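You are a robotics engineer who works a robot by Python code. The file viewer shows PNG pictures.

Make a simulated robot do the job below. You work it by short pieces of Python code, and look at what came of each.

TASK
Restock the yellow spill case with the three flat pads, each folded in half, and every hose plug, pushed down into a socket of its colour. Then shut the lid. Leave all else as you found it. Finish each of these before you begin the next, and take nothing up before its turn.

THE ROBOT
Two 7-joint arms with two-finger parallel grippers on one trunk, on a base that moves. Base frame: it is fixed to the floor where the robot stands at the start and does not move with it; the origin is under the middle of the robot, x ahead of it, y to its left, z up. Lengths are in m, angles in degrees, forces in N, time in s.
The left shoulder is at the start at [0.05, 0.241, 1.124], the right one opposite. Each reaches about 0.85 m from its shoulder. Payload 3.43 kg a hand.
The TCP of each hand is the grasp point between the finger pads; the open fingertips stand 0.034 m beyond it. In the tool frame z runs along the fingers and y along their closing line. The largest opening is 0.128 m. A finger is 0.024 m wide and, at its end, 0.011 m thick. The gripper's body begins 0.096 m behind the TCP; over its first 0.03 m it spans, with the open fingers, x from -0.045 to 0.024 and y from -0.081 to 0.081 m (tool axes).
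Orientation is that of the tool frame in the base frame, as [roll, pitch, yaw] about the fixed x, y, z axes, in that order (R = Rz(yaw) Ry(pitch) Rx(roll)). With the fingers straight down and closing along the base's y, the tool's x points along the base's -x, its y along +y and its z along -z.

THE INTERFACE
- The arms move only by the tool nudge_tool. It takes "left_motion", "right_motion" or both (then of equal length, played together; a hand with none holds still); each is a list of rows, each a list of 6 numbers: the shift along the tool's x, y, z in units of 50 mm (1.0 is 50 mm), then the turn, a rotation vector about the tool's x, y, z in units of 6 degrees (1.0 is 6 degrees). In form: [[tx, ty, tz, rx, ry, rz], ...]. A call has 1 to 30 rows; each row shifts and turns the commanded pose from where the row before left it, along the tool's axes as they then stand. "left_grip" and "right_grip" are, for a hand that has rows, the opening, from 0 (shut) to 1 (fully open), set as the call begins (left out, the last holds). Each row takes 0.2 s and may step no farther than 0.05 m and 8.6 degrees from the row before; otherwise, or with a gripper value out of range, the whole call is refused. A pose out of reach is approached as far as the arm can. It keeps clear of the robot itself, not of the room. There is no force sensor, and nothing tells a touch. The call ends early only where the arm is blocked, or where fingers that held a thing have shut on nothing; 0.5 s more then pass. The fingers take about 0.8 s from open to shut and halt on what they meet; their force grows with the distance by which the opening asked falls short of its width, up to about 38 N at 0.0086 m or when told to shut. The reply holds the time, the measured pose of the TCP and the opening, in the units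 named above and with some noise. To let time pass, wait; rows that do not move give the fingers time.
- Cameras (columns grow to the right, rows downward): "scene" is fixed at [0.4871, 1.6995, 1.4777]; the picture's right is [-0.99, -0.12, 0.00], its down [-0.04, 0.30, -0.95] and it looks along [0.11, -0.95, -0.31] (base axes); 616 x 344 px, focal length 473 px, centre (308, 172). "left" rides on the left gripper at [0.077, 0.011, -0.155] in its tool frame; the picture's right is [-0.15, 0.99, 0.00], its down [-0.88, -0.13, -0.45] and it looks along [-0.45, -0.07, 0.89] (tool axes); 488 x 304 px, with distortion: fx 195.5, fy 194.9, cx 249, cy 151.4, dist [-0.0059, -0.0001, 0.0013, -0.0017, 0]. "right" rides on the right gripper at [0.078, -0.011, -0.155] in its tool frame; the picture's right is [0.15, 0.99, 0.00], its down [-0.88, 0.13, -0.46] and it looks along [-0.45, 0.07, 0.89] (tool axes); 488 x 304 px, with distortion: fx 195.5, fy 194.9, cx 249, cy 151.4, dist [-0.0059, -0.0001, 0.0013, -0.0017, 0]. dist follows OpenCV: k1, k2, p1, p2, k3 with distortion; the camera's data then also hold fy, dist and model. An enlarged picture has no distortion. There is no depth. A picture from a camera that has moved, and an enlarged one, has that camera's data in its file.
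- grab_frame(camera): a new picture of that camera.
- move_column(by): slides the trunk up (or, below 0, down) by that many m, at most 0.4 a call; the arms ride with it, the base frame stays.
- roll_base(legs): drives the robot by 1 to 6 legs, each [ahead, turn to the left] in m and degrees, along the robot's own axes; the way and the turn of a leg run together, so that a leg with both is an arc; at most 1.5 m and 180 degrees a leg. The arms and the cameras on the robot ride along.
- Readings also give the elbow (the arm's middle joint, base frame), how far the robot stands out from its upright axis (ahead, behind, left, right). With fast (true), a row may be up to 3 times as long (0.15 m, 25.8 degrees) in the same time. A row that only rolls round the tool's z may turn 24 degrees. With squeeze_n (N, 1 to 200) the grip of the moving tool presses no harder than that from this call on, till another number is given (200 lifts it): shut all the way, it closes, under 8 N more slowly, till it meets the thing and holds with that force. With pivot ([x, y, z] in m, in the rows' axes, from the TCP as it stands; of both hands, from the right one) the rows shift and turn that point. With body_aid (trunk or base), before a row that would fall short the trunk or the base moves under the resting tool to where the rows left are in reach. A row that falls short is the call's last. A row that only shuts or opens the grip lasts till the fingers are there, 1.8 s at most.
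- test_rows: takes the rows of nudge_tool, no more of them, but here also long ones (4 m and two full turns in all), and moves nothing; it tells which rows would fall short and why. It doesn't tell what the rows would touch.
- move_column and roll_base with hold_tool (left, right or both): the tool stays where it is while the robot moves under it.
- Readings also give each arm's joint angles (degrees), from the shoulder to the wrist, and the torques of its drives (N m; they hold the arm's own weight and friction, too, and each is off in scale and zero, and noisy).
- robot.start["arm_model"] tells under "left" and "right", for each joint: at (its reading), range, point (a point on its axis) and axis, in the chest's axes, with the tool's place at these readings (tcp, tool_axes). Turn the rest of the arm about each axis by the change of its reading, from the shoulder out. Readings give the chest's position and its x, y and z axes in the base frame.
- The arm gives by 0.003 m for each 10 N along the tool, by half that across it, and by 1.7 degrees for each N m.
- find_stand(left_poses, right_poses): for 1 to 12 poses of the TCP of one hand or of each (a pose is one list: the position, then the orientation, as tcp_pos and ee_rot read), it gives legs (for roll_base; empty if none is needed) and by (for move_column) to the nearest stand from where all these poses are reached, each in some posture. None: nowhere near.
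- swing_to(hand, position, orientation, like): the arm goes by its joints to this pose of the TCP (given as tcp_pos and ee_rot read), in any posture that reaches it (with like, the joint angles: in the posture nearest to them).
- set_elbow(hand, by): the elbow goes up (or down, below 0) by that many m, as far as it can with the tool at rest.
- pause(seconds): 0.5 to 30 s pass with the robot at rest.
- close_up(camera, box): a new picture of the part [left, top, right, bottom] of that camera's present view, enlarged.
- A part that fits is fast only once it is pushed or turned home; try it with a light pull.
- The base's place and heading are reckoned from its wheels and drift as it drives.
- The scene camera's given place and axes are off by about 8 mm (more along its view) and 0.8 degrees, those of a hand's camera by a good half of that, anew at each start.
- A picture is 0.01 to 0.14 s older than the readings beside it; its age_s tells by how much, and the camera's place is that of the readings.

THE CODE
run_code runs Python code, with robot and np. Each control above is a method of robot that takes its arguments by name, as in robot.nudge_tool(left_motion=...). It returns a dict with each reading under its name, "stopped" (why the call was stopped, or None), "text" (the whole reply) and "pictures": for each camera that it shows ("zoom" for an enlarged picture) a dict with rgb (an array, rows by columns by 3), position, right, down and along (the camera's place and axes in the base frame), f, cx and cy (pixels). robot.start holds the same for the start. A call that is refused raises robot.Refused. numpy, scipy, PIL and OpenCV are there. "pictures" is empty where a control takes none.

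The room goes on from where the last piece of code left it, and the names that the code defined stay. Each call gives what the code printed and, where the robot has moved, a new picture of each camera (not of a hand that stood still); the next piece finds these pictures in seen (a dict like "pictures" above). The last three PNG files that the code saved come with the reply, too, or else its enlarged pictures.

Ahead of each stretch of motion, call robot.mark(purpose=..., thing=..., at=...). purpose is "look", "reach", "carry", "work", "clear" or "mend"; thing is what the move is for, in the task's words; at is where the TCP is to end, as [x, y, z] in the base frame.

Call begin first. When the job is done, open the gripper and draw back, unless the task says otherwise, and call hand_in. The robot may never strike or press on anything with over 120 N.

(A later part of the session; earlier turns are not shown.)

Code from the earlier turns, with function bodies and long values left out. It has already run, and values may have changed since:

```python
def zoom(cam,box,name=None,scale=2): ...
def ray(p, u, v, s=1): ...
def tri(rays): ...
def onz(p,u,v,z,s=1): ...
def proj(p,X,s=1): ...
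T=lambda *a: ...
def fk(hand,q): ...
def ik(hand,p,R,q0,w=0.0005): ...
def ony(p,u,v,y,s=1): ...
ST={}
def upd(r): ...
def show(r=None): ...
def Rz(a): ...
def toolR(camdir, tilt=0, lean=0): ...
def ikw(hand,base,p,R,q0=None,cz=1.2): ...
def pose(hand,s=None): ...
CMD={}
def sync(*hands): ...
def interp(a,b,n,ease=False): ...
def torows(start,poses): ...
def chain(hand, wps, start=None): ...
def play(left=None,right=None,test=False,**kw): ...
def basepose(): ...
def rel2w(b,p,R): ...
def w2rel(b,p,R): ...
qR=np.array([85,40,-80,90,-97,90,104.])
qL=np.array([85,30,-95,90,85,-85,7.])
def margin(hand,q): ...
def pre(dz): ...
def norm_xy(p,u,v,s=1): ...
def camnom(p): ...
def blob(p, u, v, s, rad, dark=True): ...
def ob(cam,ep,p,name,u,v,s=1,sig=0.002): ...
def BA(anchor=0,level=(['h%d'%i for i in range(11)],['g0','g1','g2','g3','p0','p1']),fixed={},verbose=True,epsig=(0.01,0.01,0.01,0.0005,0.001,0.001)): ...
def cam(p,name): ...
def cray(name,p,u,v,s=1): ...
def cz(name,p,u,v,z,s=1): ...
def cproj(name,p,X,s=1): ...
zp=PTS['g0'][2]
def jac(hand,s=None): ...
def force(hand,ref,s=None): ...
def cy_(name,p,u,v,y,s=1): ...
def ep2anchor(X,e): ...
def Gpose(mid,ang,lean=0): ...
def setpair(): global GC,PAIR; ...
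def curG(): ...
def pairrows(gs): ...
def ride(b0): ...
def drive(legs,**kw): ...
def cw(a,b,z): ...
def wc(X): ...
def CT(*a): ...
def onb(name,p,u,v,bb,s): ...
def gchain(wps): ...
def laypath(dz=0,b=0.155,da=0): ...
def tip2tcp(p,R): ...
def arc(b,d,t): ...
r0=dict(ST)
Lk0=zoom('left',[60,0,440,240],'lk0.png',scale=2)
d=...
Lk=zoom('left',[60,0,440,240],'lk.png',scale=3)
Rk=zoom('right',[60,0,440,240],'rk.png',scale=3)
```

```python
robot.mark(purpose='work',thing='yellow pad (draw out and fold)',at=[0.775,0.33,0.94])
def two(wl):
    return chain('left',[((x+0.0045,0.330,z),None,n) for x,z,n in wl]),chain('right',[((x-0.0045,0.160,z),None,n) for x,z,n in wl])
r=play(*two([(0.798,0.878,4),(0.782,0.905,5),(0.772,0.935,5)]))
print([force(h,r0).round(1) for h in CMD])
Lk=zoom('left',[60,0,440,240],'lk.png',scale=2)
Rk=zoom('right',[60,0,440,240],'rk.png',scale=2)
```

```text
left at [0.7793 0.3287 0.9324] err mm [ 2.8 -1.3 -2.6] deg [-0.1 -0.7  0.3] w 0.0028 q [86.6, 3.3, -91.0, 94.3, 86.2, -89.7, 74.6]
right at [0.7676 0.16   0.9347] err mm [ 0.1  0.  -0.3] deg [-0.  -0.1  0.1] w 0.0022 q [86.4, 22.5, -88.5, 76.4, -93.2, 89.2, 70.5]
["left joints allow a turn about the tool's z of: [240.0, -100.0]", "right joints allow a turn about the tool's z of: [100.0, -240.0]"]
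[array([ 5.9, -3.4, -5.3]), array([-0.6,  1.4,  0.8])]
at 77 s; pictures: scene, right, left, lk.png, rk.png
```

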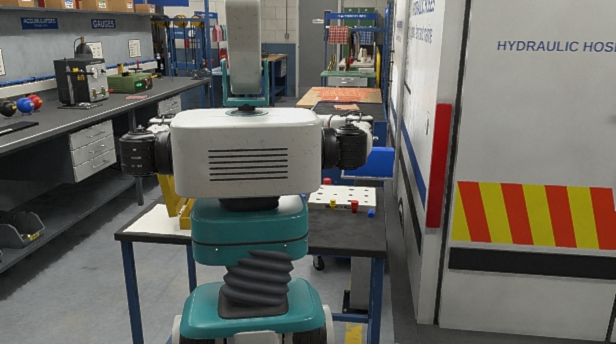

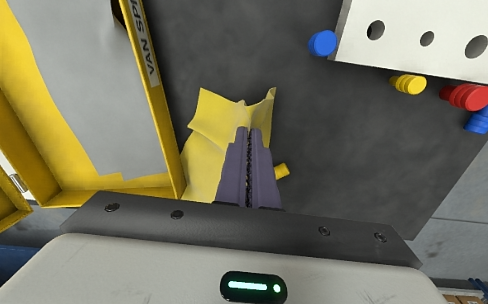

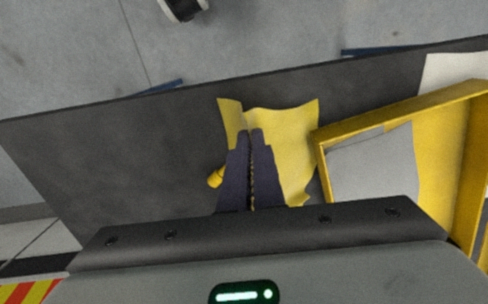

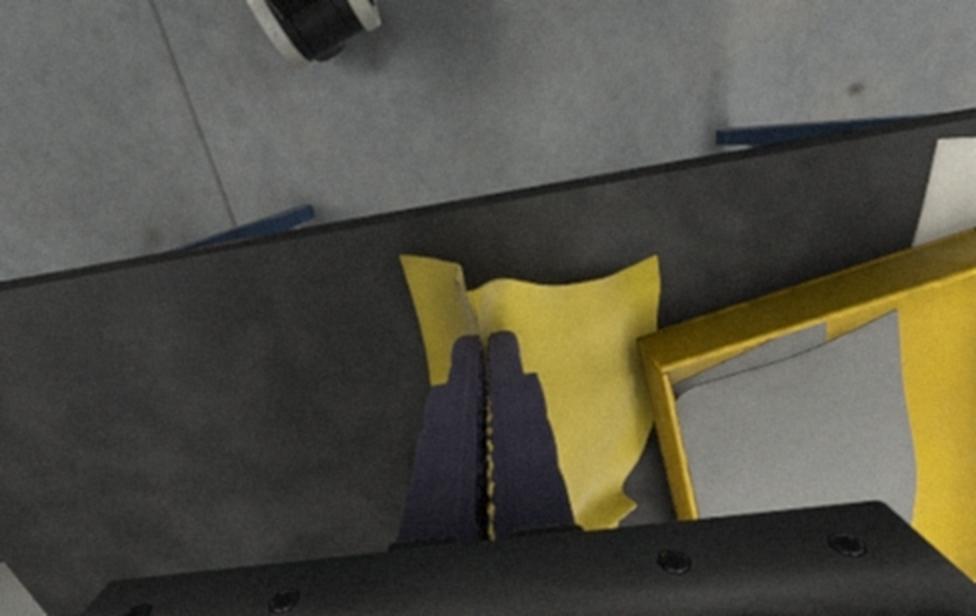

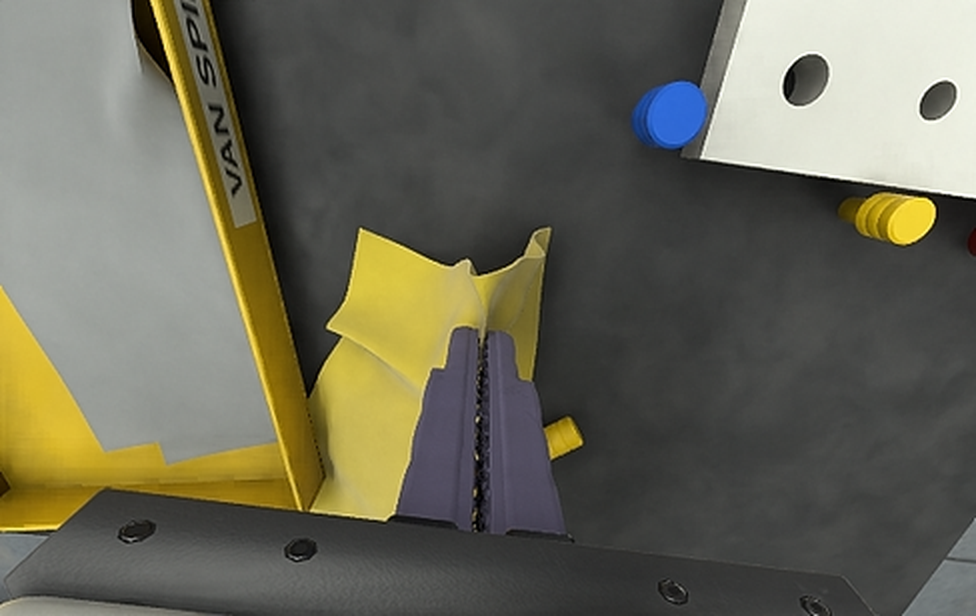

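```python
print('case bottom corner',cz('left',Lk,638,337,0.8215,2),'top',cz('left',Lk,662,371,0.8645,2),'wall bottom',cz('right',Rk,207,2,0.8215,2),cz('right',Rk,308,400,0.8215,2))
print('p2',cz('left',Lk,657,255,zp,2),'white',cz('left',Lk,937,138,zp,2),'plug',cz('right',Rk,576,432,0.828,2))
```

```text
case bottom corner [0.8629 0.2934 0.8215] top [0.8623 0.2914 0.8645] wall bottom [0.9017 0.0372 0.8215] [0.8689 0.2354 0.8215]
p2 [0.8754 0.3382 0.8207] white [1.0118 0.369  0.8207] plug [0.699  0.2369 0.828 ]
at 77 s; pictures: none, as the robot has not moved
```

```python
robot.mark(purpose='work',thing='yellow pad (draw out and fold)',at=[0.86,0.33,1.02])
r=play(*two([(0.80,0.953,3),(0.83,0.966,3),(0.853,0.974,3),(0.858,1.005,6)]))
print([force(h,r0).round(1) for h in CMD])
Lk=zoom('left',[60,0,440,240],'lk.png',scale=3)
Rk=zoom('right',[60,0,440,240],'rk.png',scale=3)
```

```text
left at [0.8627 0.3291 1.0051] err mm [ 0.2 -0.9  0.1] deg [0.  0.  0.1] w 0.0025 q [93.0, 18.1, -84.7, 102.9, 94.1, -95.5, 68.4]
right at [0.8532 0.16   1.0049] err mm [-0.3  0.  -0.1] deg [-0.  -0.1  0.1] w 0.0022 q [93.0, 5.7, -85.6, 58.1, -89.8, 95.5, 69.2]
["left joints allow a turn about the tool's z of: [240.0, -100.0]", "right joints allow a turn about the tool's z of: [100.0, -240.0]"]
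[array([ 0.1,  0.3, -1.2]), array([ 1.2,  1. , -0.8])]
at 81 s; pictures: scene, right, left, lk.png, rk.png
```

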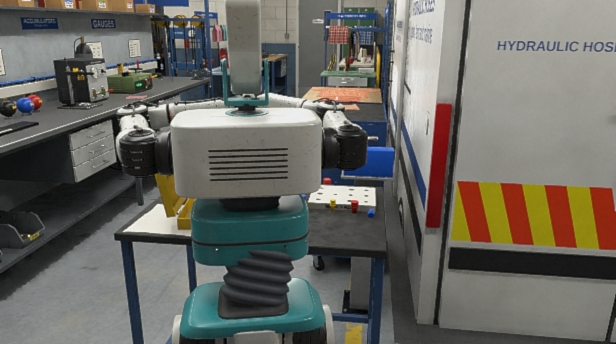

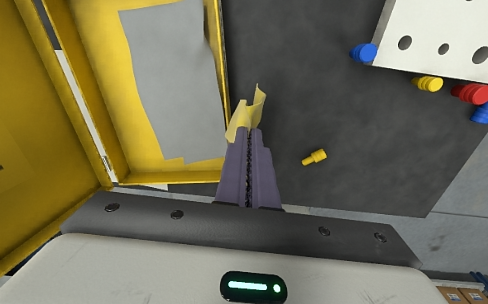

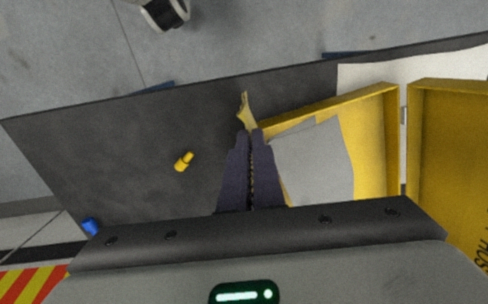

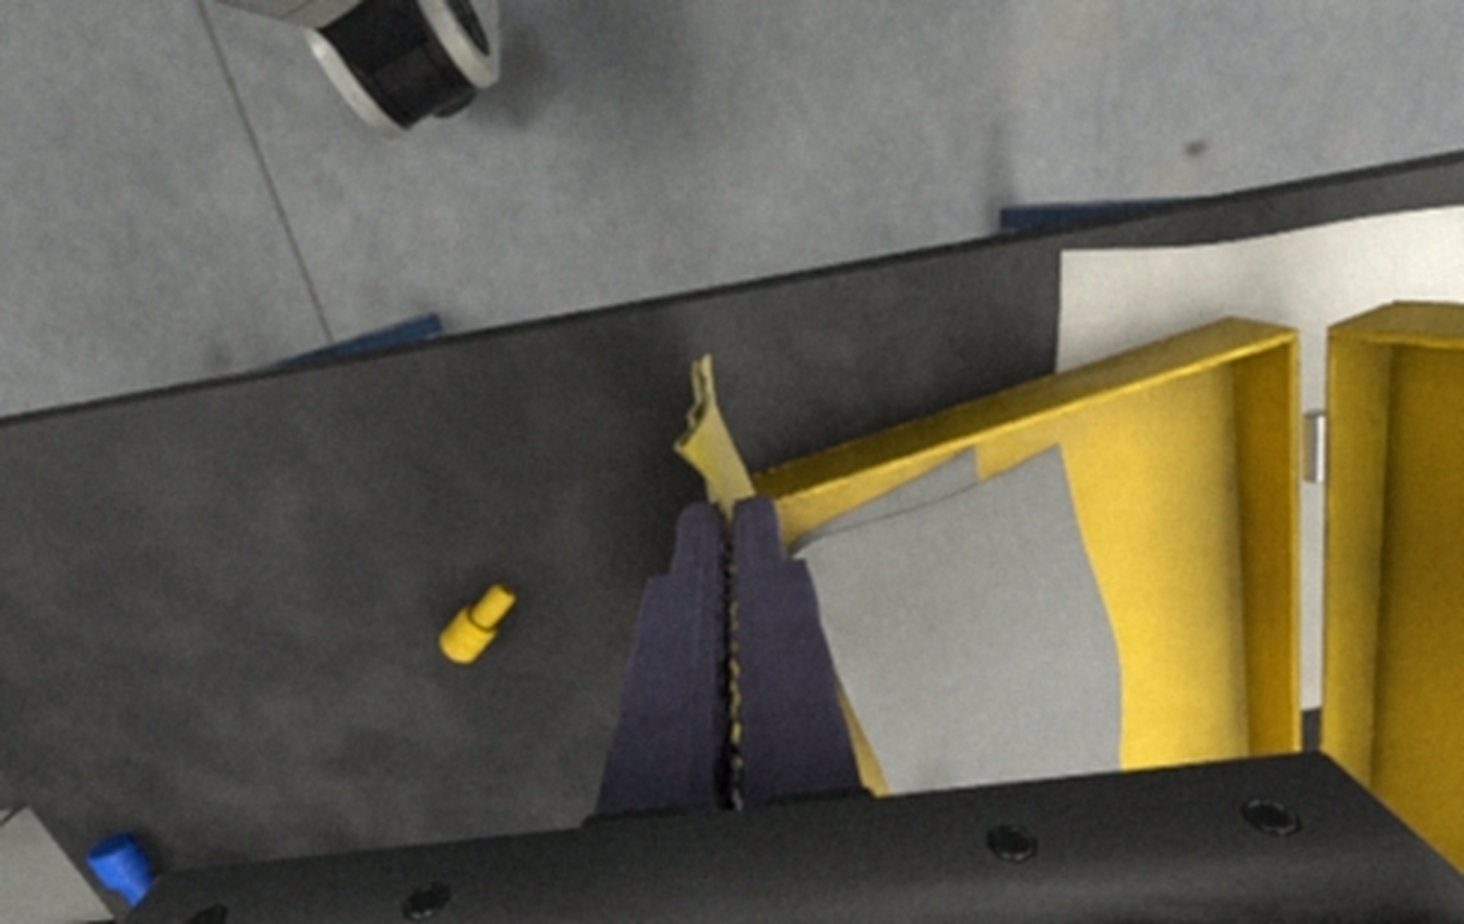

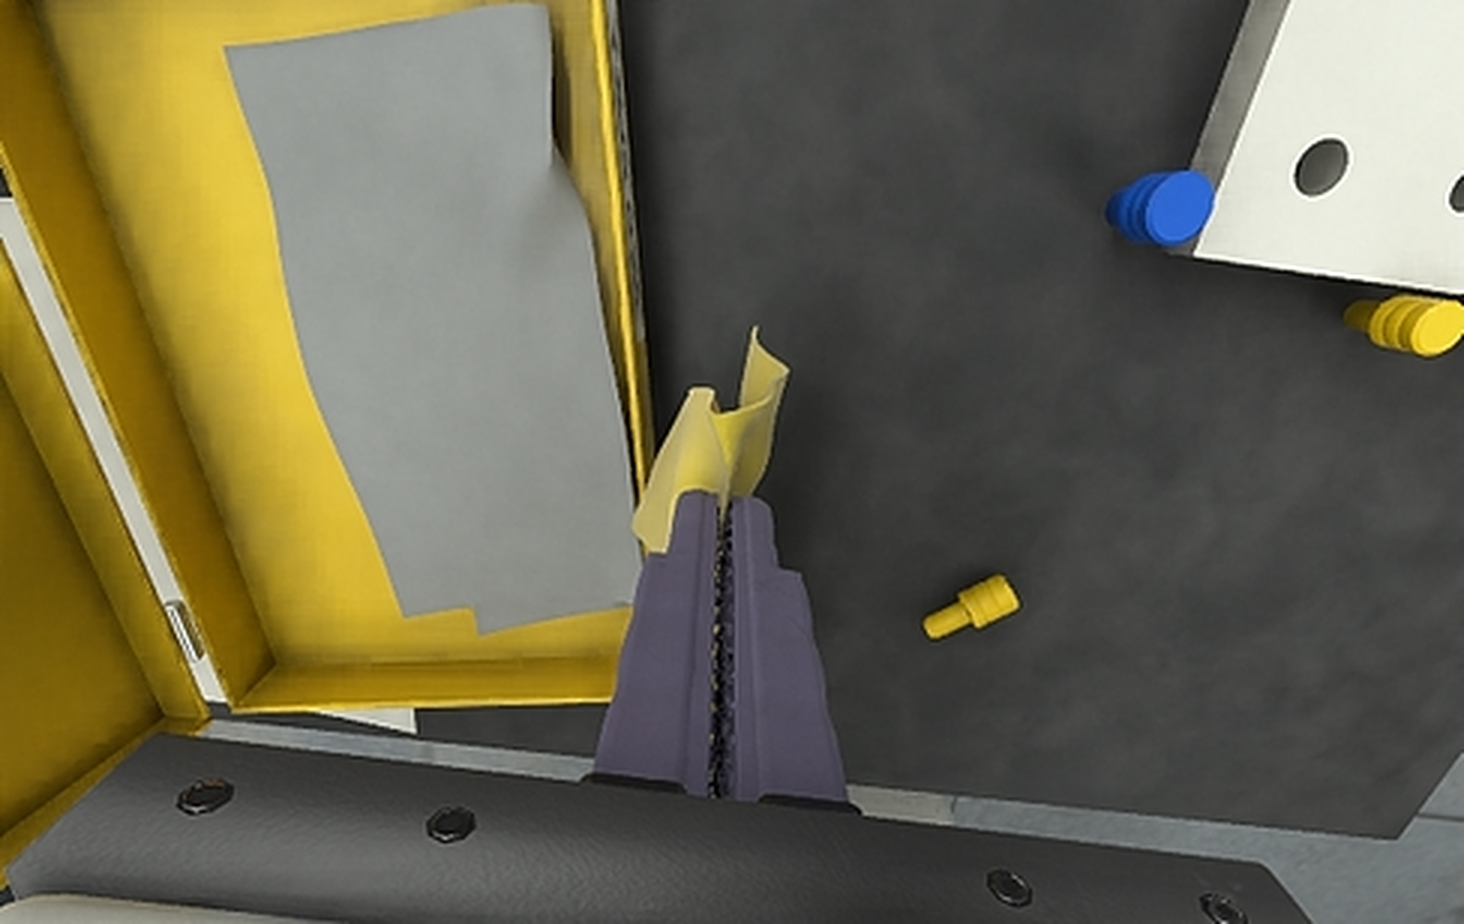

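```python
c1=CT(('left',Lk,1296,330,3),('right',Rk,228,712,3)); print('c1',c1,cz('left',Lk,1296,330,0.8635,3),cz('right',Rk,228,712,0.8635,3))
f1=cz('right',Rk,597,2,0.862,3); f2=cz('right',Rk,642,470,0.862,3); print('front wall',f1,f2,np.degrees(np.arctan2(*(f1-f2)[[0]],-(f1-f2)[1])))
n1=cz('left',Lk,780,499,0.862,3); n2=cz('left',Lk,1296,330,0.8635,3); print('near wall',n1,n2,np.degrees(np.arctan2((n2-n1)[1],(n2-n1)[0])))
print('plug',CT(('left',Lk,455,648,3),('right',Rk,1008,592,3)),CT(('left',Lk,505,594,3),('right',Rk,930,629,3)))
Lm=zoom('left',[205,80,295,140],'lm.png',scale=2)
Rm=zoom('right',[205,75,295,150],'rm.png',scale=2)
```

```text
c1 (array([1.0846, 0.3282, 0.8644]), [0.0009, 0.0009]) [1.0841 0.3281 0.8635] [1.0864 0.3293 0.8635]
front wall [0.9081 0.0229 0.862 ] [0.8851 0.1809 0.862 ] 8.271354776502683
near wall [0.8788 0.2978 0.862 ] [1.0841 0.3281 0.8635] 8.413861726487806
plug (array([0.6991, 0.237 , 0.83  ]), [0.0004, 0.0004]) (array([0.7343, 0.2623, 0.83  ]), [0.0004, 0.0004])
at 81 s; pictures: lm.png, rm.png
```

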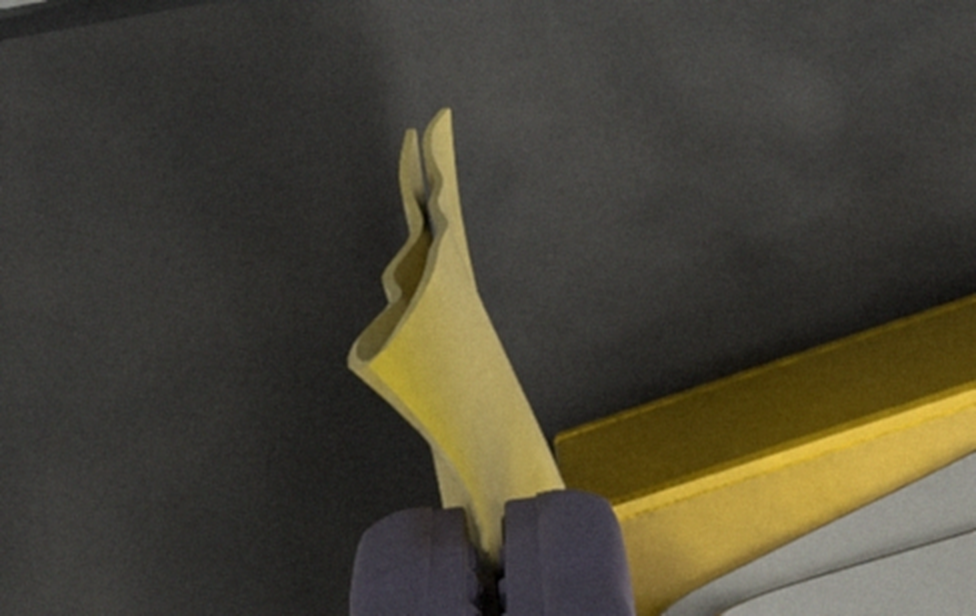

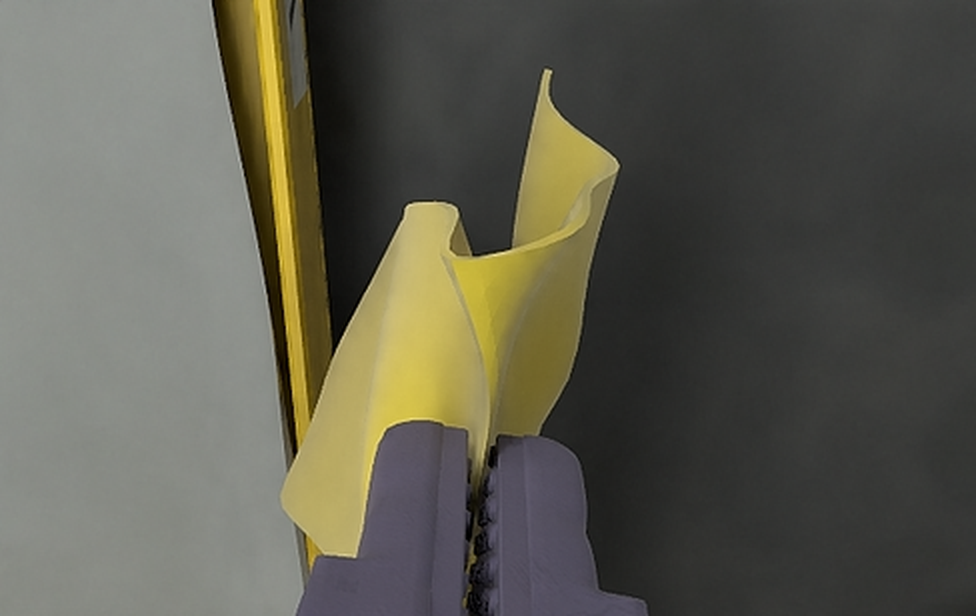

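```python
c1=np.array([1.0846,0.3284]); t=np.radians(8.35)
CASE=dict(o=np.r_[c1-0.2172*np.array([np.cos(t),np.sin(t)]),0],ang=8.35,floor=0.824); print(CASE)
b=basepose()
for S in [tuple(b),tuple(arc(b,0.085,15)),tuple(arc(b,0.10,18)),tuple(arc(b,0.11,12))]:
    print(np.round(S,3))
    for a,z,ln in ((0.05,0.99,0),(0.135,0.855,-12)):
        g=Gpose(cw(a,0.157,z),98.35,ln)
        for hand,dx,R,q0 in (('left',0.085,toolR(0),qL),('right',-0.085,toolR(180,-8),qR)):
            Rw=g[1]@R; q,e,pts=ikw(hand,S,tip2tcp(g[0]+g[1]@[dx,0,0],Rw),Rw,q0,cz=1.195); print('  ',a,hand,q.round(0),round(e,4),pts[3].round(2))
tr=CMD['right'][0]+CMD['right'][1][:,2]*0.034; Rr=toolR(267,-8)
Lp=chain('left',[(CMD['left'][0]+[0.01,0,0.035],None,5,1)]); Rp=chain('right',[(tip2tcp(tr+[0.01,-0.003,0.035],Rr),Rr,5,1)])
r=play(Lp,Rp,test=True)
```

```text
{'o': array([0.8697, 0.2969, 0.    ]), 'ang': 8.35, 'floor': 0.824}
[  0.746   0.709 -76.2  ]
   0.05 left [ 97.  18. -89.  80.  96. -95.  57.] 0.0 [1.14 0.45 1.23]
   0.05 right [ 96. -21. -90.  11. -92.  82.  37.] 0.0314 [0.72 0.36 1.22]
   0.135 left [ 81.  37. -90.  85.  92. -76.  41.] 0.0 [1.22 0.51 1.15]
   0.135 right [  81.  -21.  -90.   25. -112.   69.   52.] 0.094 [0.72 0.36 1.15]
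[  0.777   0.63  -61.2  ]
   0.05 left [ 98.   3. -87.  84.  97. -94.  61.] 0.0 [1.16 0.43 1.24]
   0.05 right [ 93.  20. -83.  72. -97.  96.  72.] 0.0 [0.66 0.17 1.21]
   0.135 left [ 80.  23. -90.  90.  89. -77.  46.] 0.0 [1.24 0.5  1.14]
   0.135 right [  82.  -21.  -91.   10. -107.   87.   52.] 0.0008 [0.84 0.29 1.15]
[  0.785   0.617 -58.2  ]
   0.05 left [ 98.  -1. -87.  84.  98. -94.  62.] 0.0 [1.16 0.43 1.24]
   0.05 right [ 93.  27. -82.  81. -97.  97.  77.] 0.0 [0.65 0.14 1.21]
   0.135 left [ 80.  20. -90.  91.  88. -78.  47.] 0.0 [1.24 0.5  1.14]
   0.135 right [  83.   -4.  -93.   40. -105.   91.   68.] 0.0 [0.8  0.21 1.15]
[  0.783   0.605 -64.2  ]
   0.05 left [ 99.   8. -88.  94.  99. -93.  68.] 0.0 [1.18 0.4  1.24]
   0.05 right [ 93.  17. -83.  75. -97.  96.  75.] 0.0 [0.66 0.15 1.21]
   0.135 left [ 79.  30. -90. 100.  87. -76.  52.] 0.0 [1.27 0.48 1.14]
   0.135 right [  82.  -19.  -92.   23. -106.   89.   60.] 0.0 [0.82 0.25 1.15]
every row is in reach
at 81 s; pictures: scene
```

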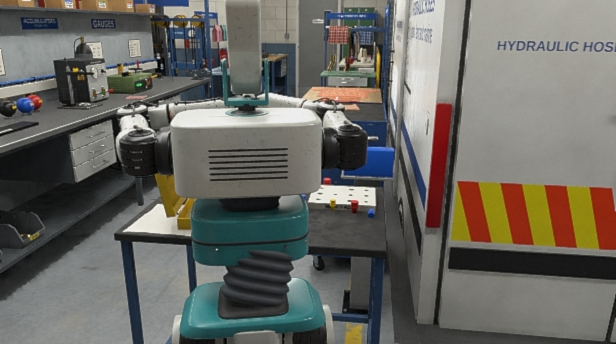

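```python
setpair()
PAIR0=dict(PAIR)
Rr=toolR(180,-8); PAIR['right']=(tip2tcp([-0.0875,0,0],Rr),Rr)
S=arc(b,0.10,18)
gt=rel2w(b,*w2rel(S,*Gpose(cw(0.06,0.155,1.005),98.35,0))); print(gt[0])
tl,tr=[l[0] for l in pairrows([gt])]
robot.mark(purpose='carry',thing='yellow pad',at=[float(v) for v in cw(0.06,0.07,1.04)])
r=play(chain('left',[(*tl,7,1)]),chain('right',[(*tr,7,1)]))
if not r['stopped']: r=drive([[0.10,18]])
Lm=zoom('left',[100,0,440,215],'lm.png',scale=3)
Rm=zoom('right',[100,0,440,215],'rm.png',scale=3)
Rm2=zoom('right',[205,65,295,140],'rm2.png',scale=2)
```

```text
[0.7613 0.2153 1.005 ]
left at [0.7743 0.2981 1.0391] err mm [-1.2 -1.1  0.1] deg [-0.1 -0.1 -0.1] w 0.0025 q [96.9, 0.5, -83.1, 84.5, 96.1, -97.6, 61.3]
right at [0.7468 0.1342 1.0388] err mm [-0.6  0.5  0.1] deg [ 0.2 -0.2  0.2] w 0.0022 q [96.6, 24.8, -85.7, 78.4, -93.1, 96.2, 76.5]
["left joints allow a turn about the tool's z of: [230.0, -110.0]", "right joints allow a turn about the tool's z of: [90.0, -240.0]"]
base [  0.785   0.616 -58.4  ] stopped None {'left': array([ 0.    , -0.0009, -0.0001]), 'right': array([-0.0002,  0.0002, -0.0001])} []
at 87 s; pictures: scene, right, left, lm.png, rm.png, rm2.png
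```

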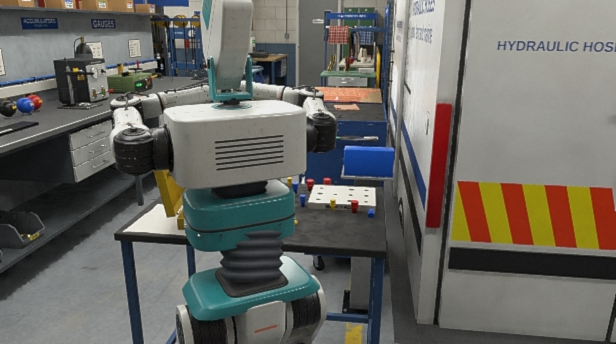

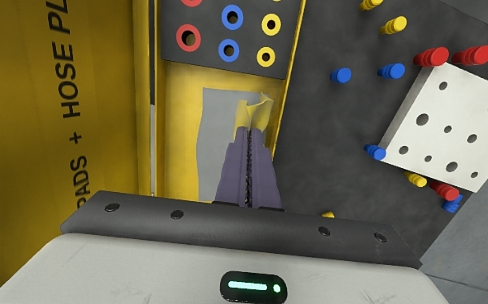

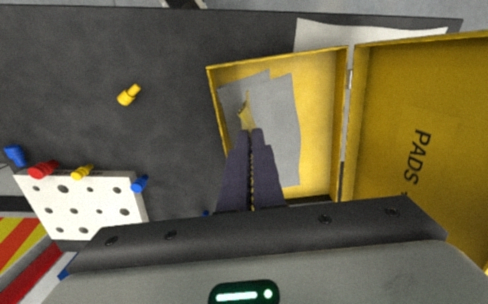

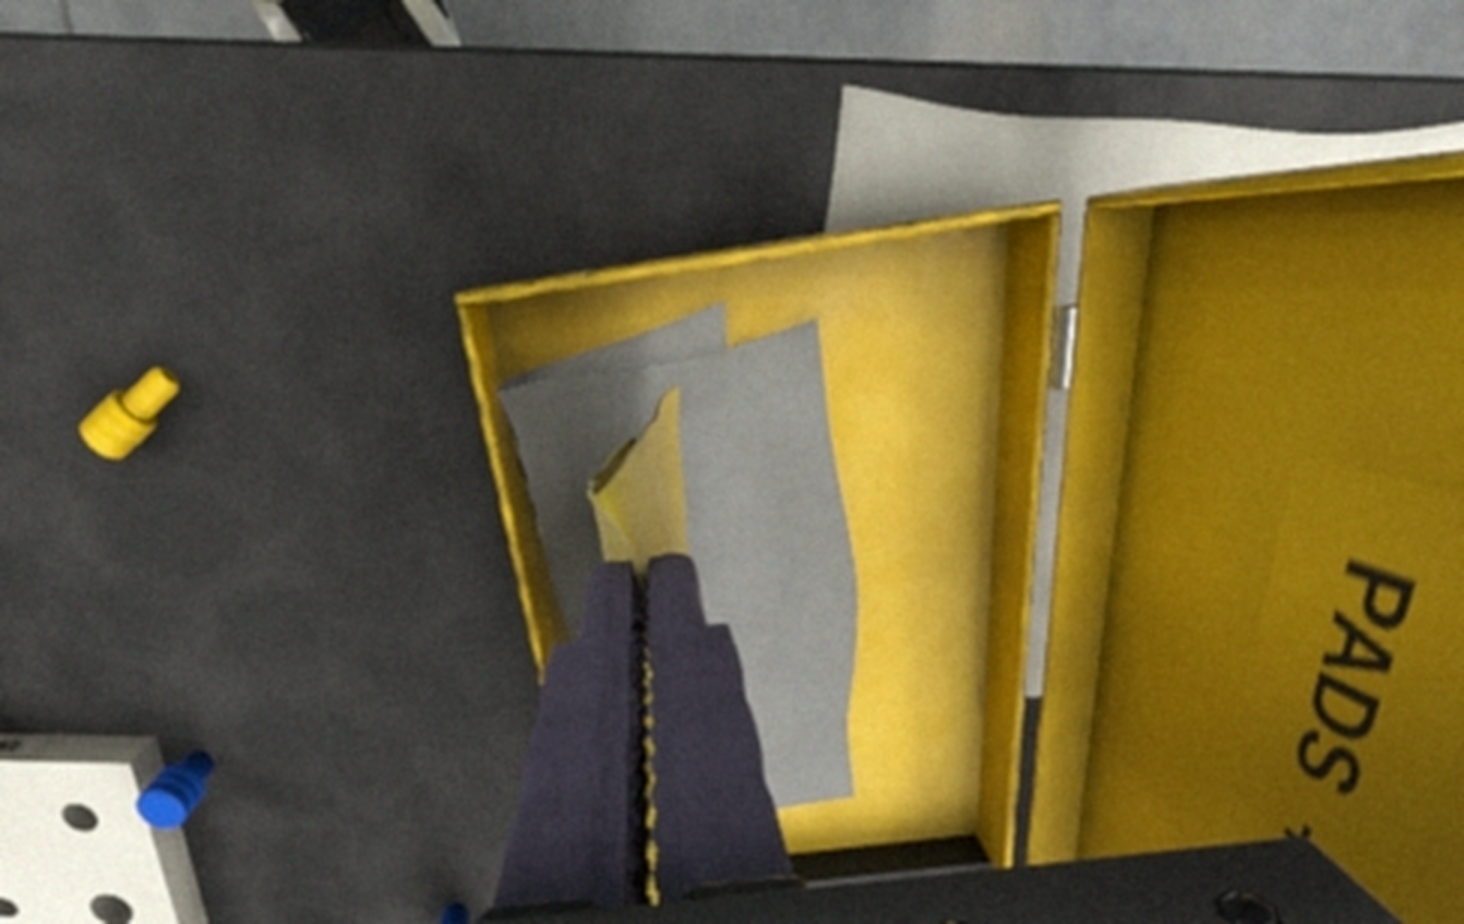

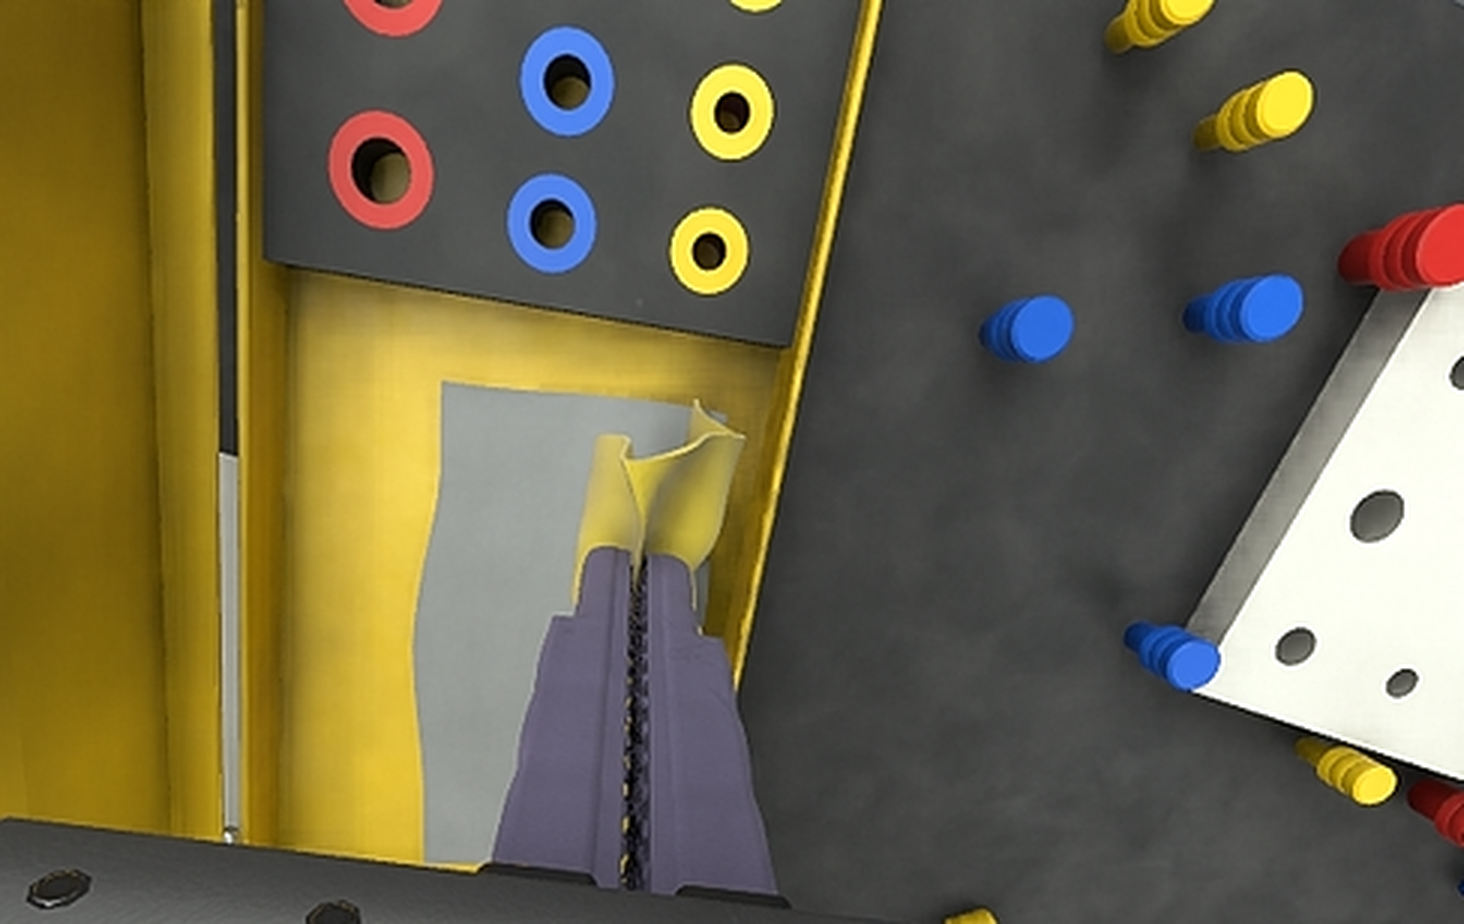

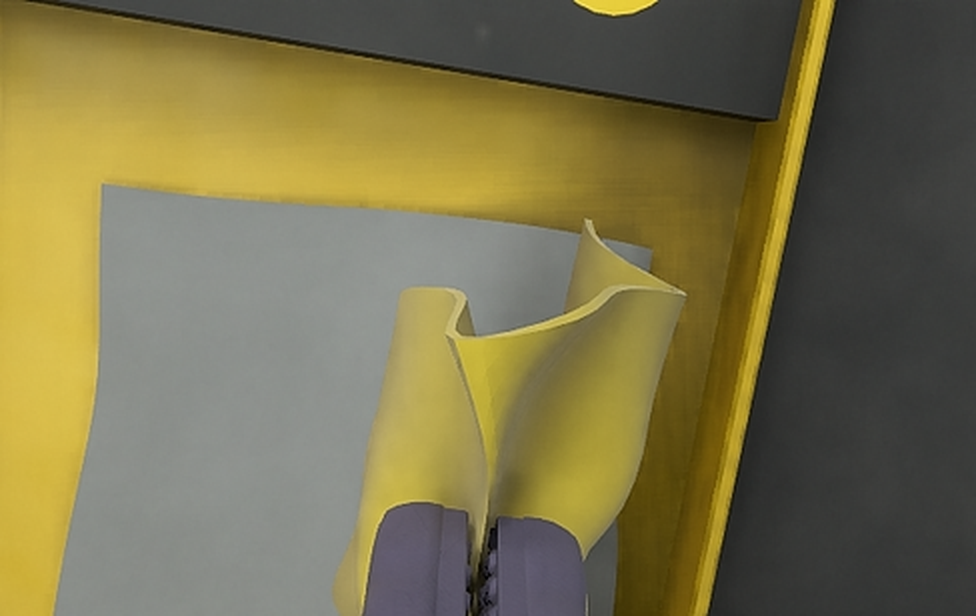

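```python
c0=cz('left',Lm,456,296,0.862,3); c1=cz('left',Lm,1059,201,0.8635,3); print(c0,c1,np.degrees(np.arctan2((c1-c0)[1],(c1-c0)[0])))
print('front wall',wc(cz('right',Rm,876,2,0.861,3)),wc(cz('right',Rm,745,670,0.861,3)),'foam',wc(cz('right',Rm,265,258,0.85,3)),wc(cz('right',Rm,787,347,0.85,3)))
print('grey',wc(cz('left',Lm,817,321,0.8255,3)),wc(cz('left',Lm,724,302,0.8255,3)),wc(cz('right',Rm,441,381,0.8255,3)))
print('white',cz('left',Lm,843,86,zp,3))
print('G',wc(curG()[0]))
A=90+CASE['ang']
def lay2(wl,b=0.155): return gchain([(Gpose(cw(a,b,z),A,ln),n) for a,z,ln,n in wl])
full=[(0.052,0.965,0,3),(0.048,0.945,-2,2),(0.048,0.920,-4,3),(0.060,0.900,-6,2),(0.095,0.875,-9,3),(0.130,0.853,-12,3)]
r=play(*pairrows(lay2(full)),test=True)
```

```text
[0.8682 0.296  0.862 ] [1.0844 0.327  0.8635] 8.170050026911676
front wall [-0.0026  0.4289  0.861 ] [-0.0052  0.1772  0.861 ] foam [0.2115 0.3152 0.85  ] [0.0026 0.3139 0.85  ]
grey [0.1375 0.0329 0.8255] [0.0999 0.02   0.8255] [0.1454 0.2785 0.8255]
white [1.0132 0.3665 0.8207]
G [0.0582 0.1571 1.0052]
every row is in reach
at 87 s; pictures: scene
```

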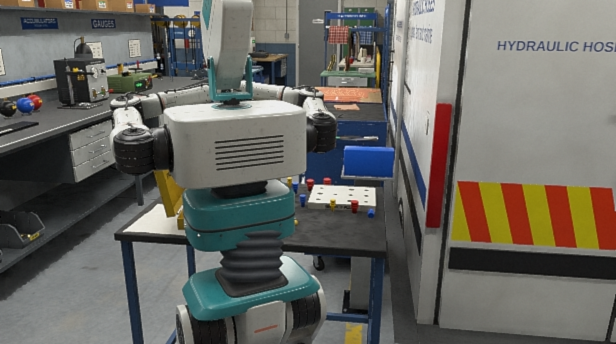

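```python
robot.mark(purpose='carry',thing='yellow pad',at=[float(v) for v in cw(0.135,0.07,0.887)])
r=play(*pairrows(lay2([(0.048,0.962,0,3),(0.056,0.946,-2,2),(0.066,0.933,-3,2),(0.060,0.918,-4,2)],b=0.157)))
Ln=zoom('left',[170,40,330,150],'ln.png',scale=2)
Rn=zoom('right',[170,40,330,150],'rn.png',scale=2)
```

```text
left at [0.9418 0.2338 0.9518] err mm [-0.1 -1.  -0.1] deg [-0.3 -0.3  0.1] w 0.0025 q [87.1, 4.3, -87.8, 88.4, 88.6, -88.5, 60.8]
right at [0.966  0.0688 0.9514] err mm [-0.2  0.1 -0.2] deg [ 0.1 -0.2 -0.2] w 0.0022 q [89.4, 21.8, -90.7, 76.2, -98.9, 91.0, 77.7]
["left joints allow a turn about the tool's z of: [230.0, -110.0]", "right joints allow a turn about the tool's z of: [90.0, -250.0]"]
at 90 s; pictures: scene, right, left, ln.png, rn.png
```

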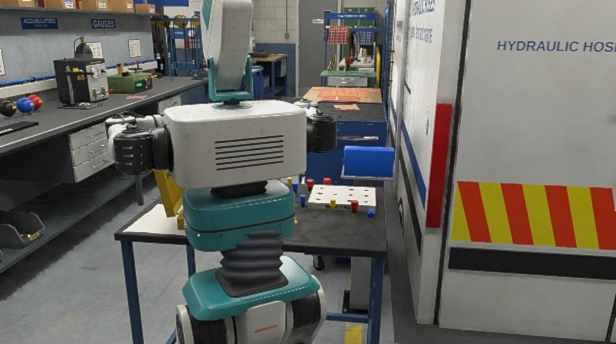

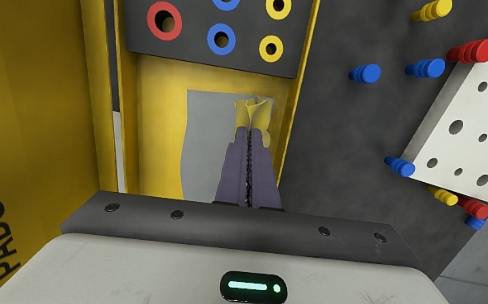

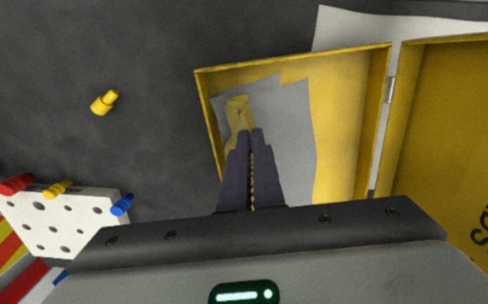

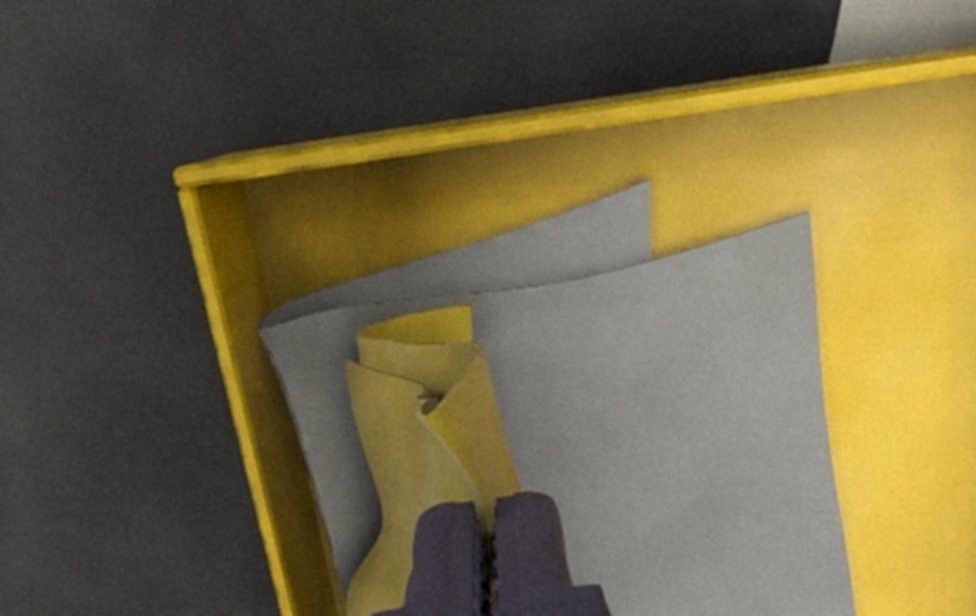

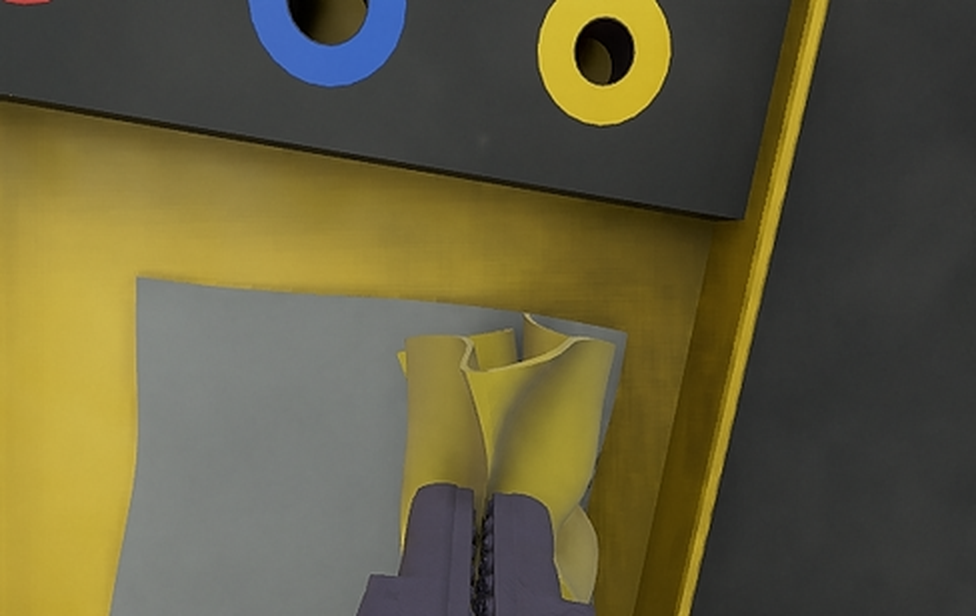

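```python
print('long near corner',wc(cz('left',Ln,470,306,0.829,2)),'bulge',wc(cz('left',Ln,357,335,0.84,2)),'short corner',wc(cz('left',Ln,347,360,0.835,2)))
print('long far corner',wc(cz('right',Rn,398,352,0.829,2)),'bulge',wc(cz('right',Rn,513,330,0.84,2)),'short corner',wc(cz('right',Rn,525,315,0.835,2)))
robot.mark(purpose='mend',thing='yellow pad (edge curled under)',at=[float(v) for v in cw(0.085,0.07,0.965)])
r=play(*pairrows(lay2([(0.05,0.95,-3,2),(0.036,0.978,-3,2),(0.036,0.978,-3,1),(0.040,0.962,-3,2),(0.062,0.955,-4,2),(0.088,0.944,-5,2),(0.090,0.932,-5,2)],b=0.157)))
Ln=zoom('left',[170,40,330,150],'ln.png',scale=2)
Rn=zoom('right',[170,40,330,150],'rn.png',scale=2)
```

```text
long near corner [0.0533 0.0422 0.829 ] bulge [0.0257 0.0436 0.84  ] short corner [0.0208 0.0504 0.835 ]
long far corner [0.0771 0.2698 0.829 ] bulge [0.0494 0.2803 0.84  ] short corner [0.0464 0.2841 0.835 ]
left at [0.9724 0.2387 0.966 ] err mm [ 0.3 -0.5  0.1] deg [-0.  -0.   0.2] w 0.0025 q [87.5, 9.7, -85.8, 90.6, 90.3, -89.6, 57.8]
right at [0.9963 0.0737 0.9655] err mm [-0.2  0.6 -0. ] deg [ 0.3 -0.1 -0.2] w 0.0022 q [90.9, 14.9, -90.5, 68.2, -97.8, 92.9, 76.3]
["left joints allow a turn about the tool's z of: [230.0, -110.0]", "right joints allow a turn about the tool's z of: [100.0, -240.0]"]
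at 94 s; pictures: scene, right, left, ln.png, rn.png
```

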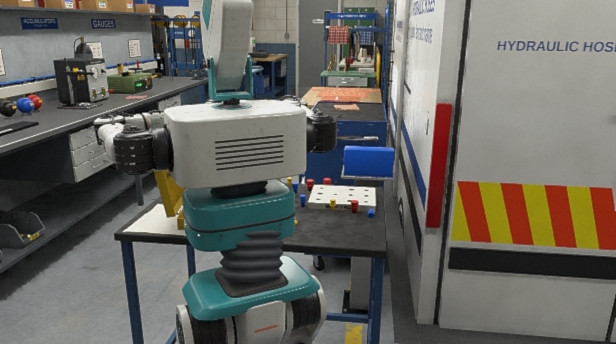

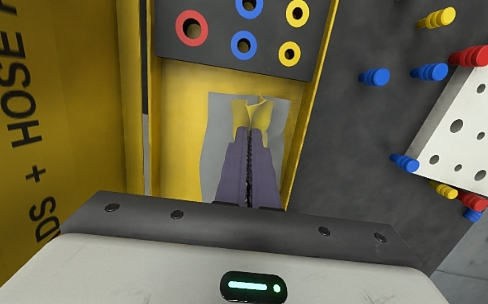

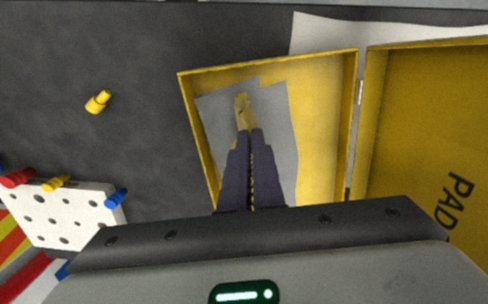

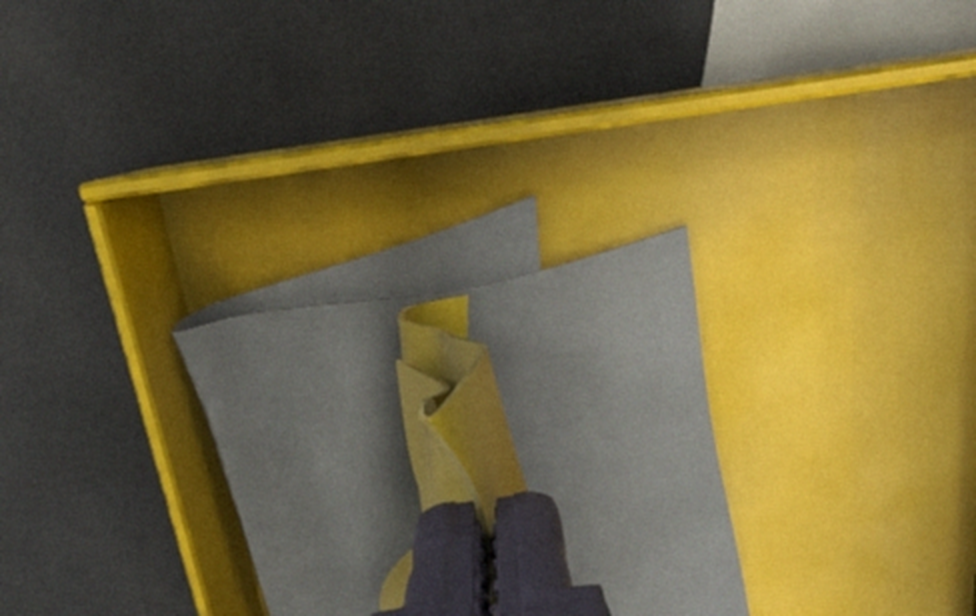

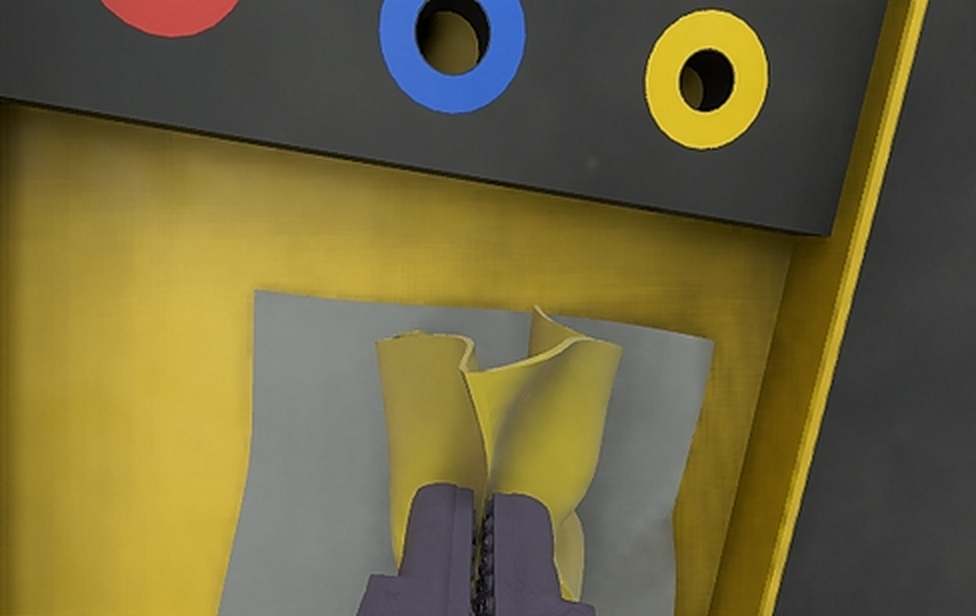

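```python
print('long near corner',wc(cz('left',Ln,468,295,0.827,2)),'bulge',wc(cz('left',Ln,398,315,0.835,2)))
r=play(*pairrows(lay2([(0.072,0.957,-4,2),(0.036,0.958,-3,2),(0.034,0.946,-3,2),(0.042,0.940,-3,1),(0.096,0.939,-5,5)],b=0.157)))
Ln=zoom('left',[170,40,330,150],'ln.png',scale=2)
Rn=zoom('right',[170,40,330,150],'rn.png',scale=2)
```

```text
long near corner [0.0794 0.0416 0.827 ] bulge [0.0613 0.043  0.835 ]
left at [0.978  0.2392 0.9733] err mm [-0.1 -0.9  0.4] deg [-0.1 -0.1  0.1] w 0.0025 q [89.5, 10.5, -86.4, 90.9, 92.1, -89.4, 57.2]
right at [1.0019 0.0745 0.973 ] err mm [-0.5  0.5  0.5] deg [0.2 0.1 0.1] w 0.0022 q [91.6, 13.6, -89.9, 66.6, -97.6, 94.1, 75.4]
["left joints allow a turn about the tool's z of: [220.0, -110.0]", "right joints allow a turn about the tool's z of: [100.0, -240.0]"]
at 97 s; pictures: scene, right, left, ln.png, rn.png
```

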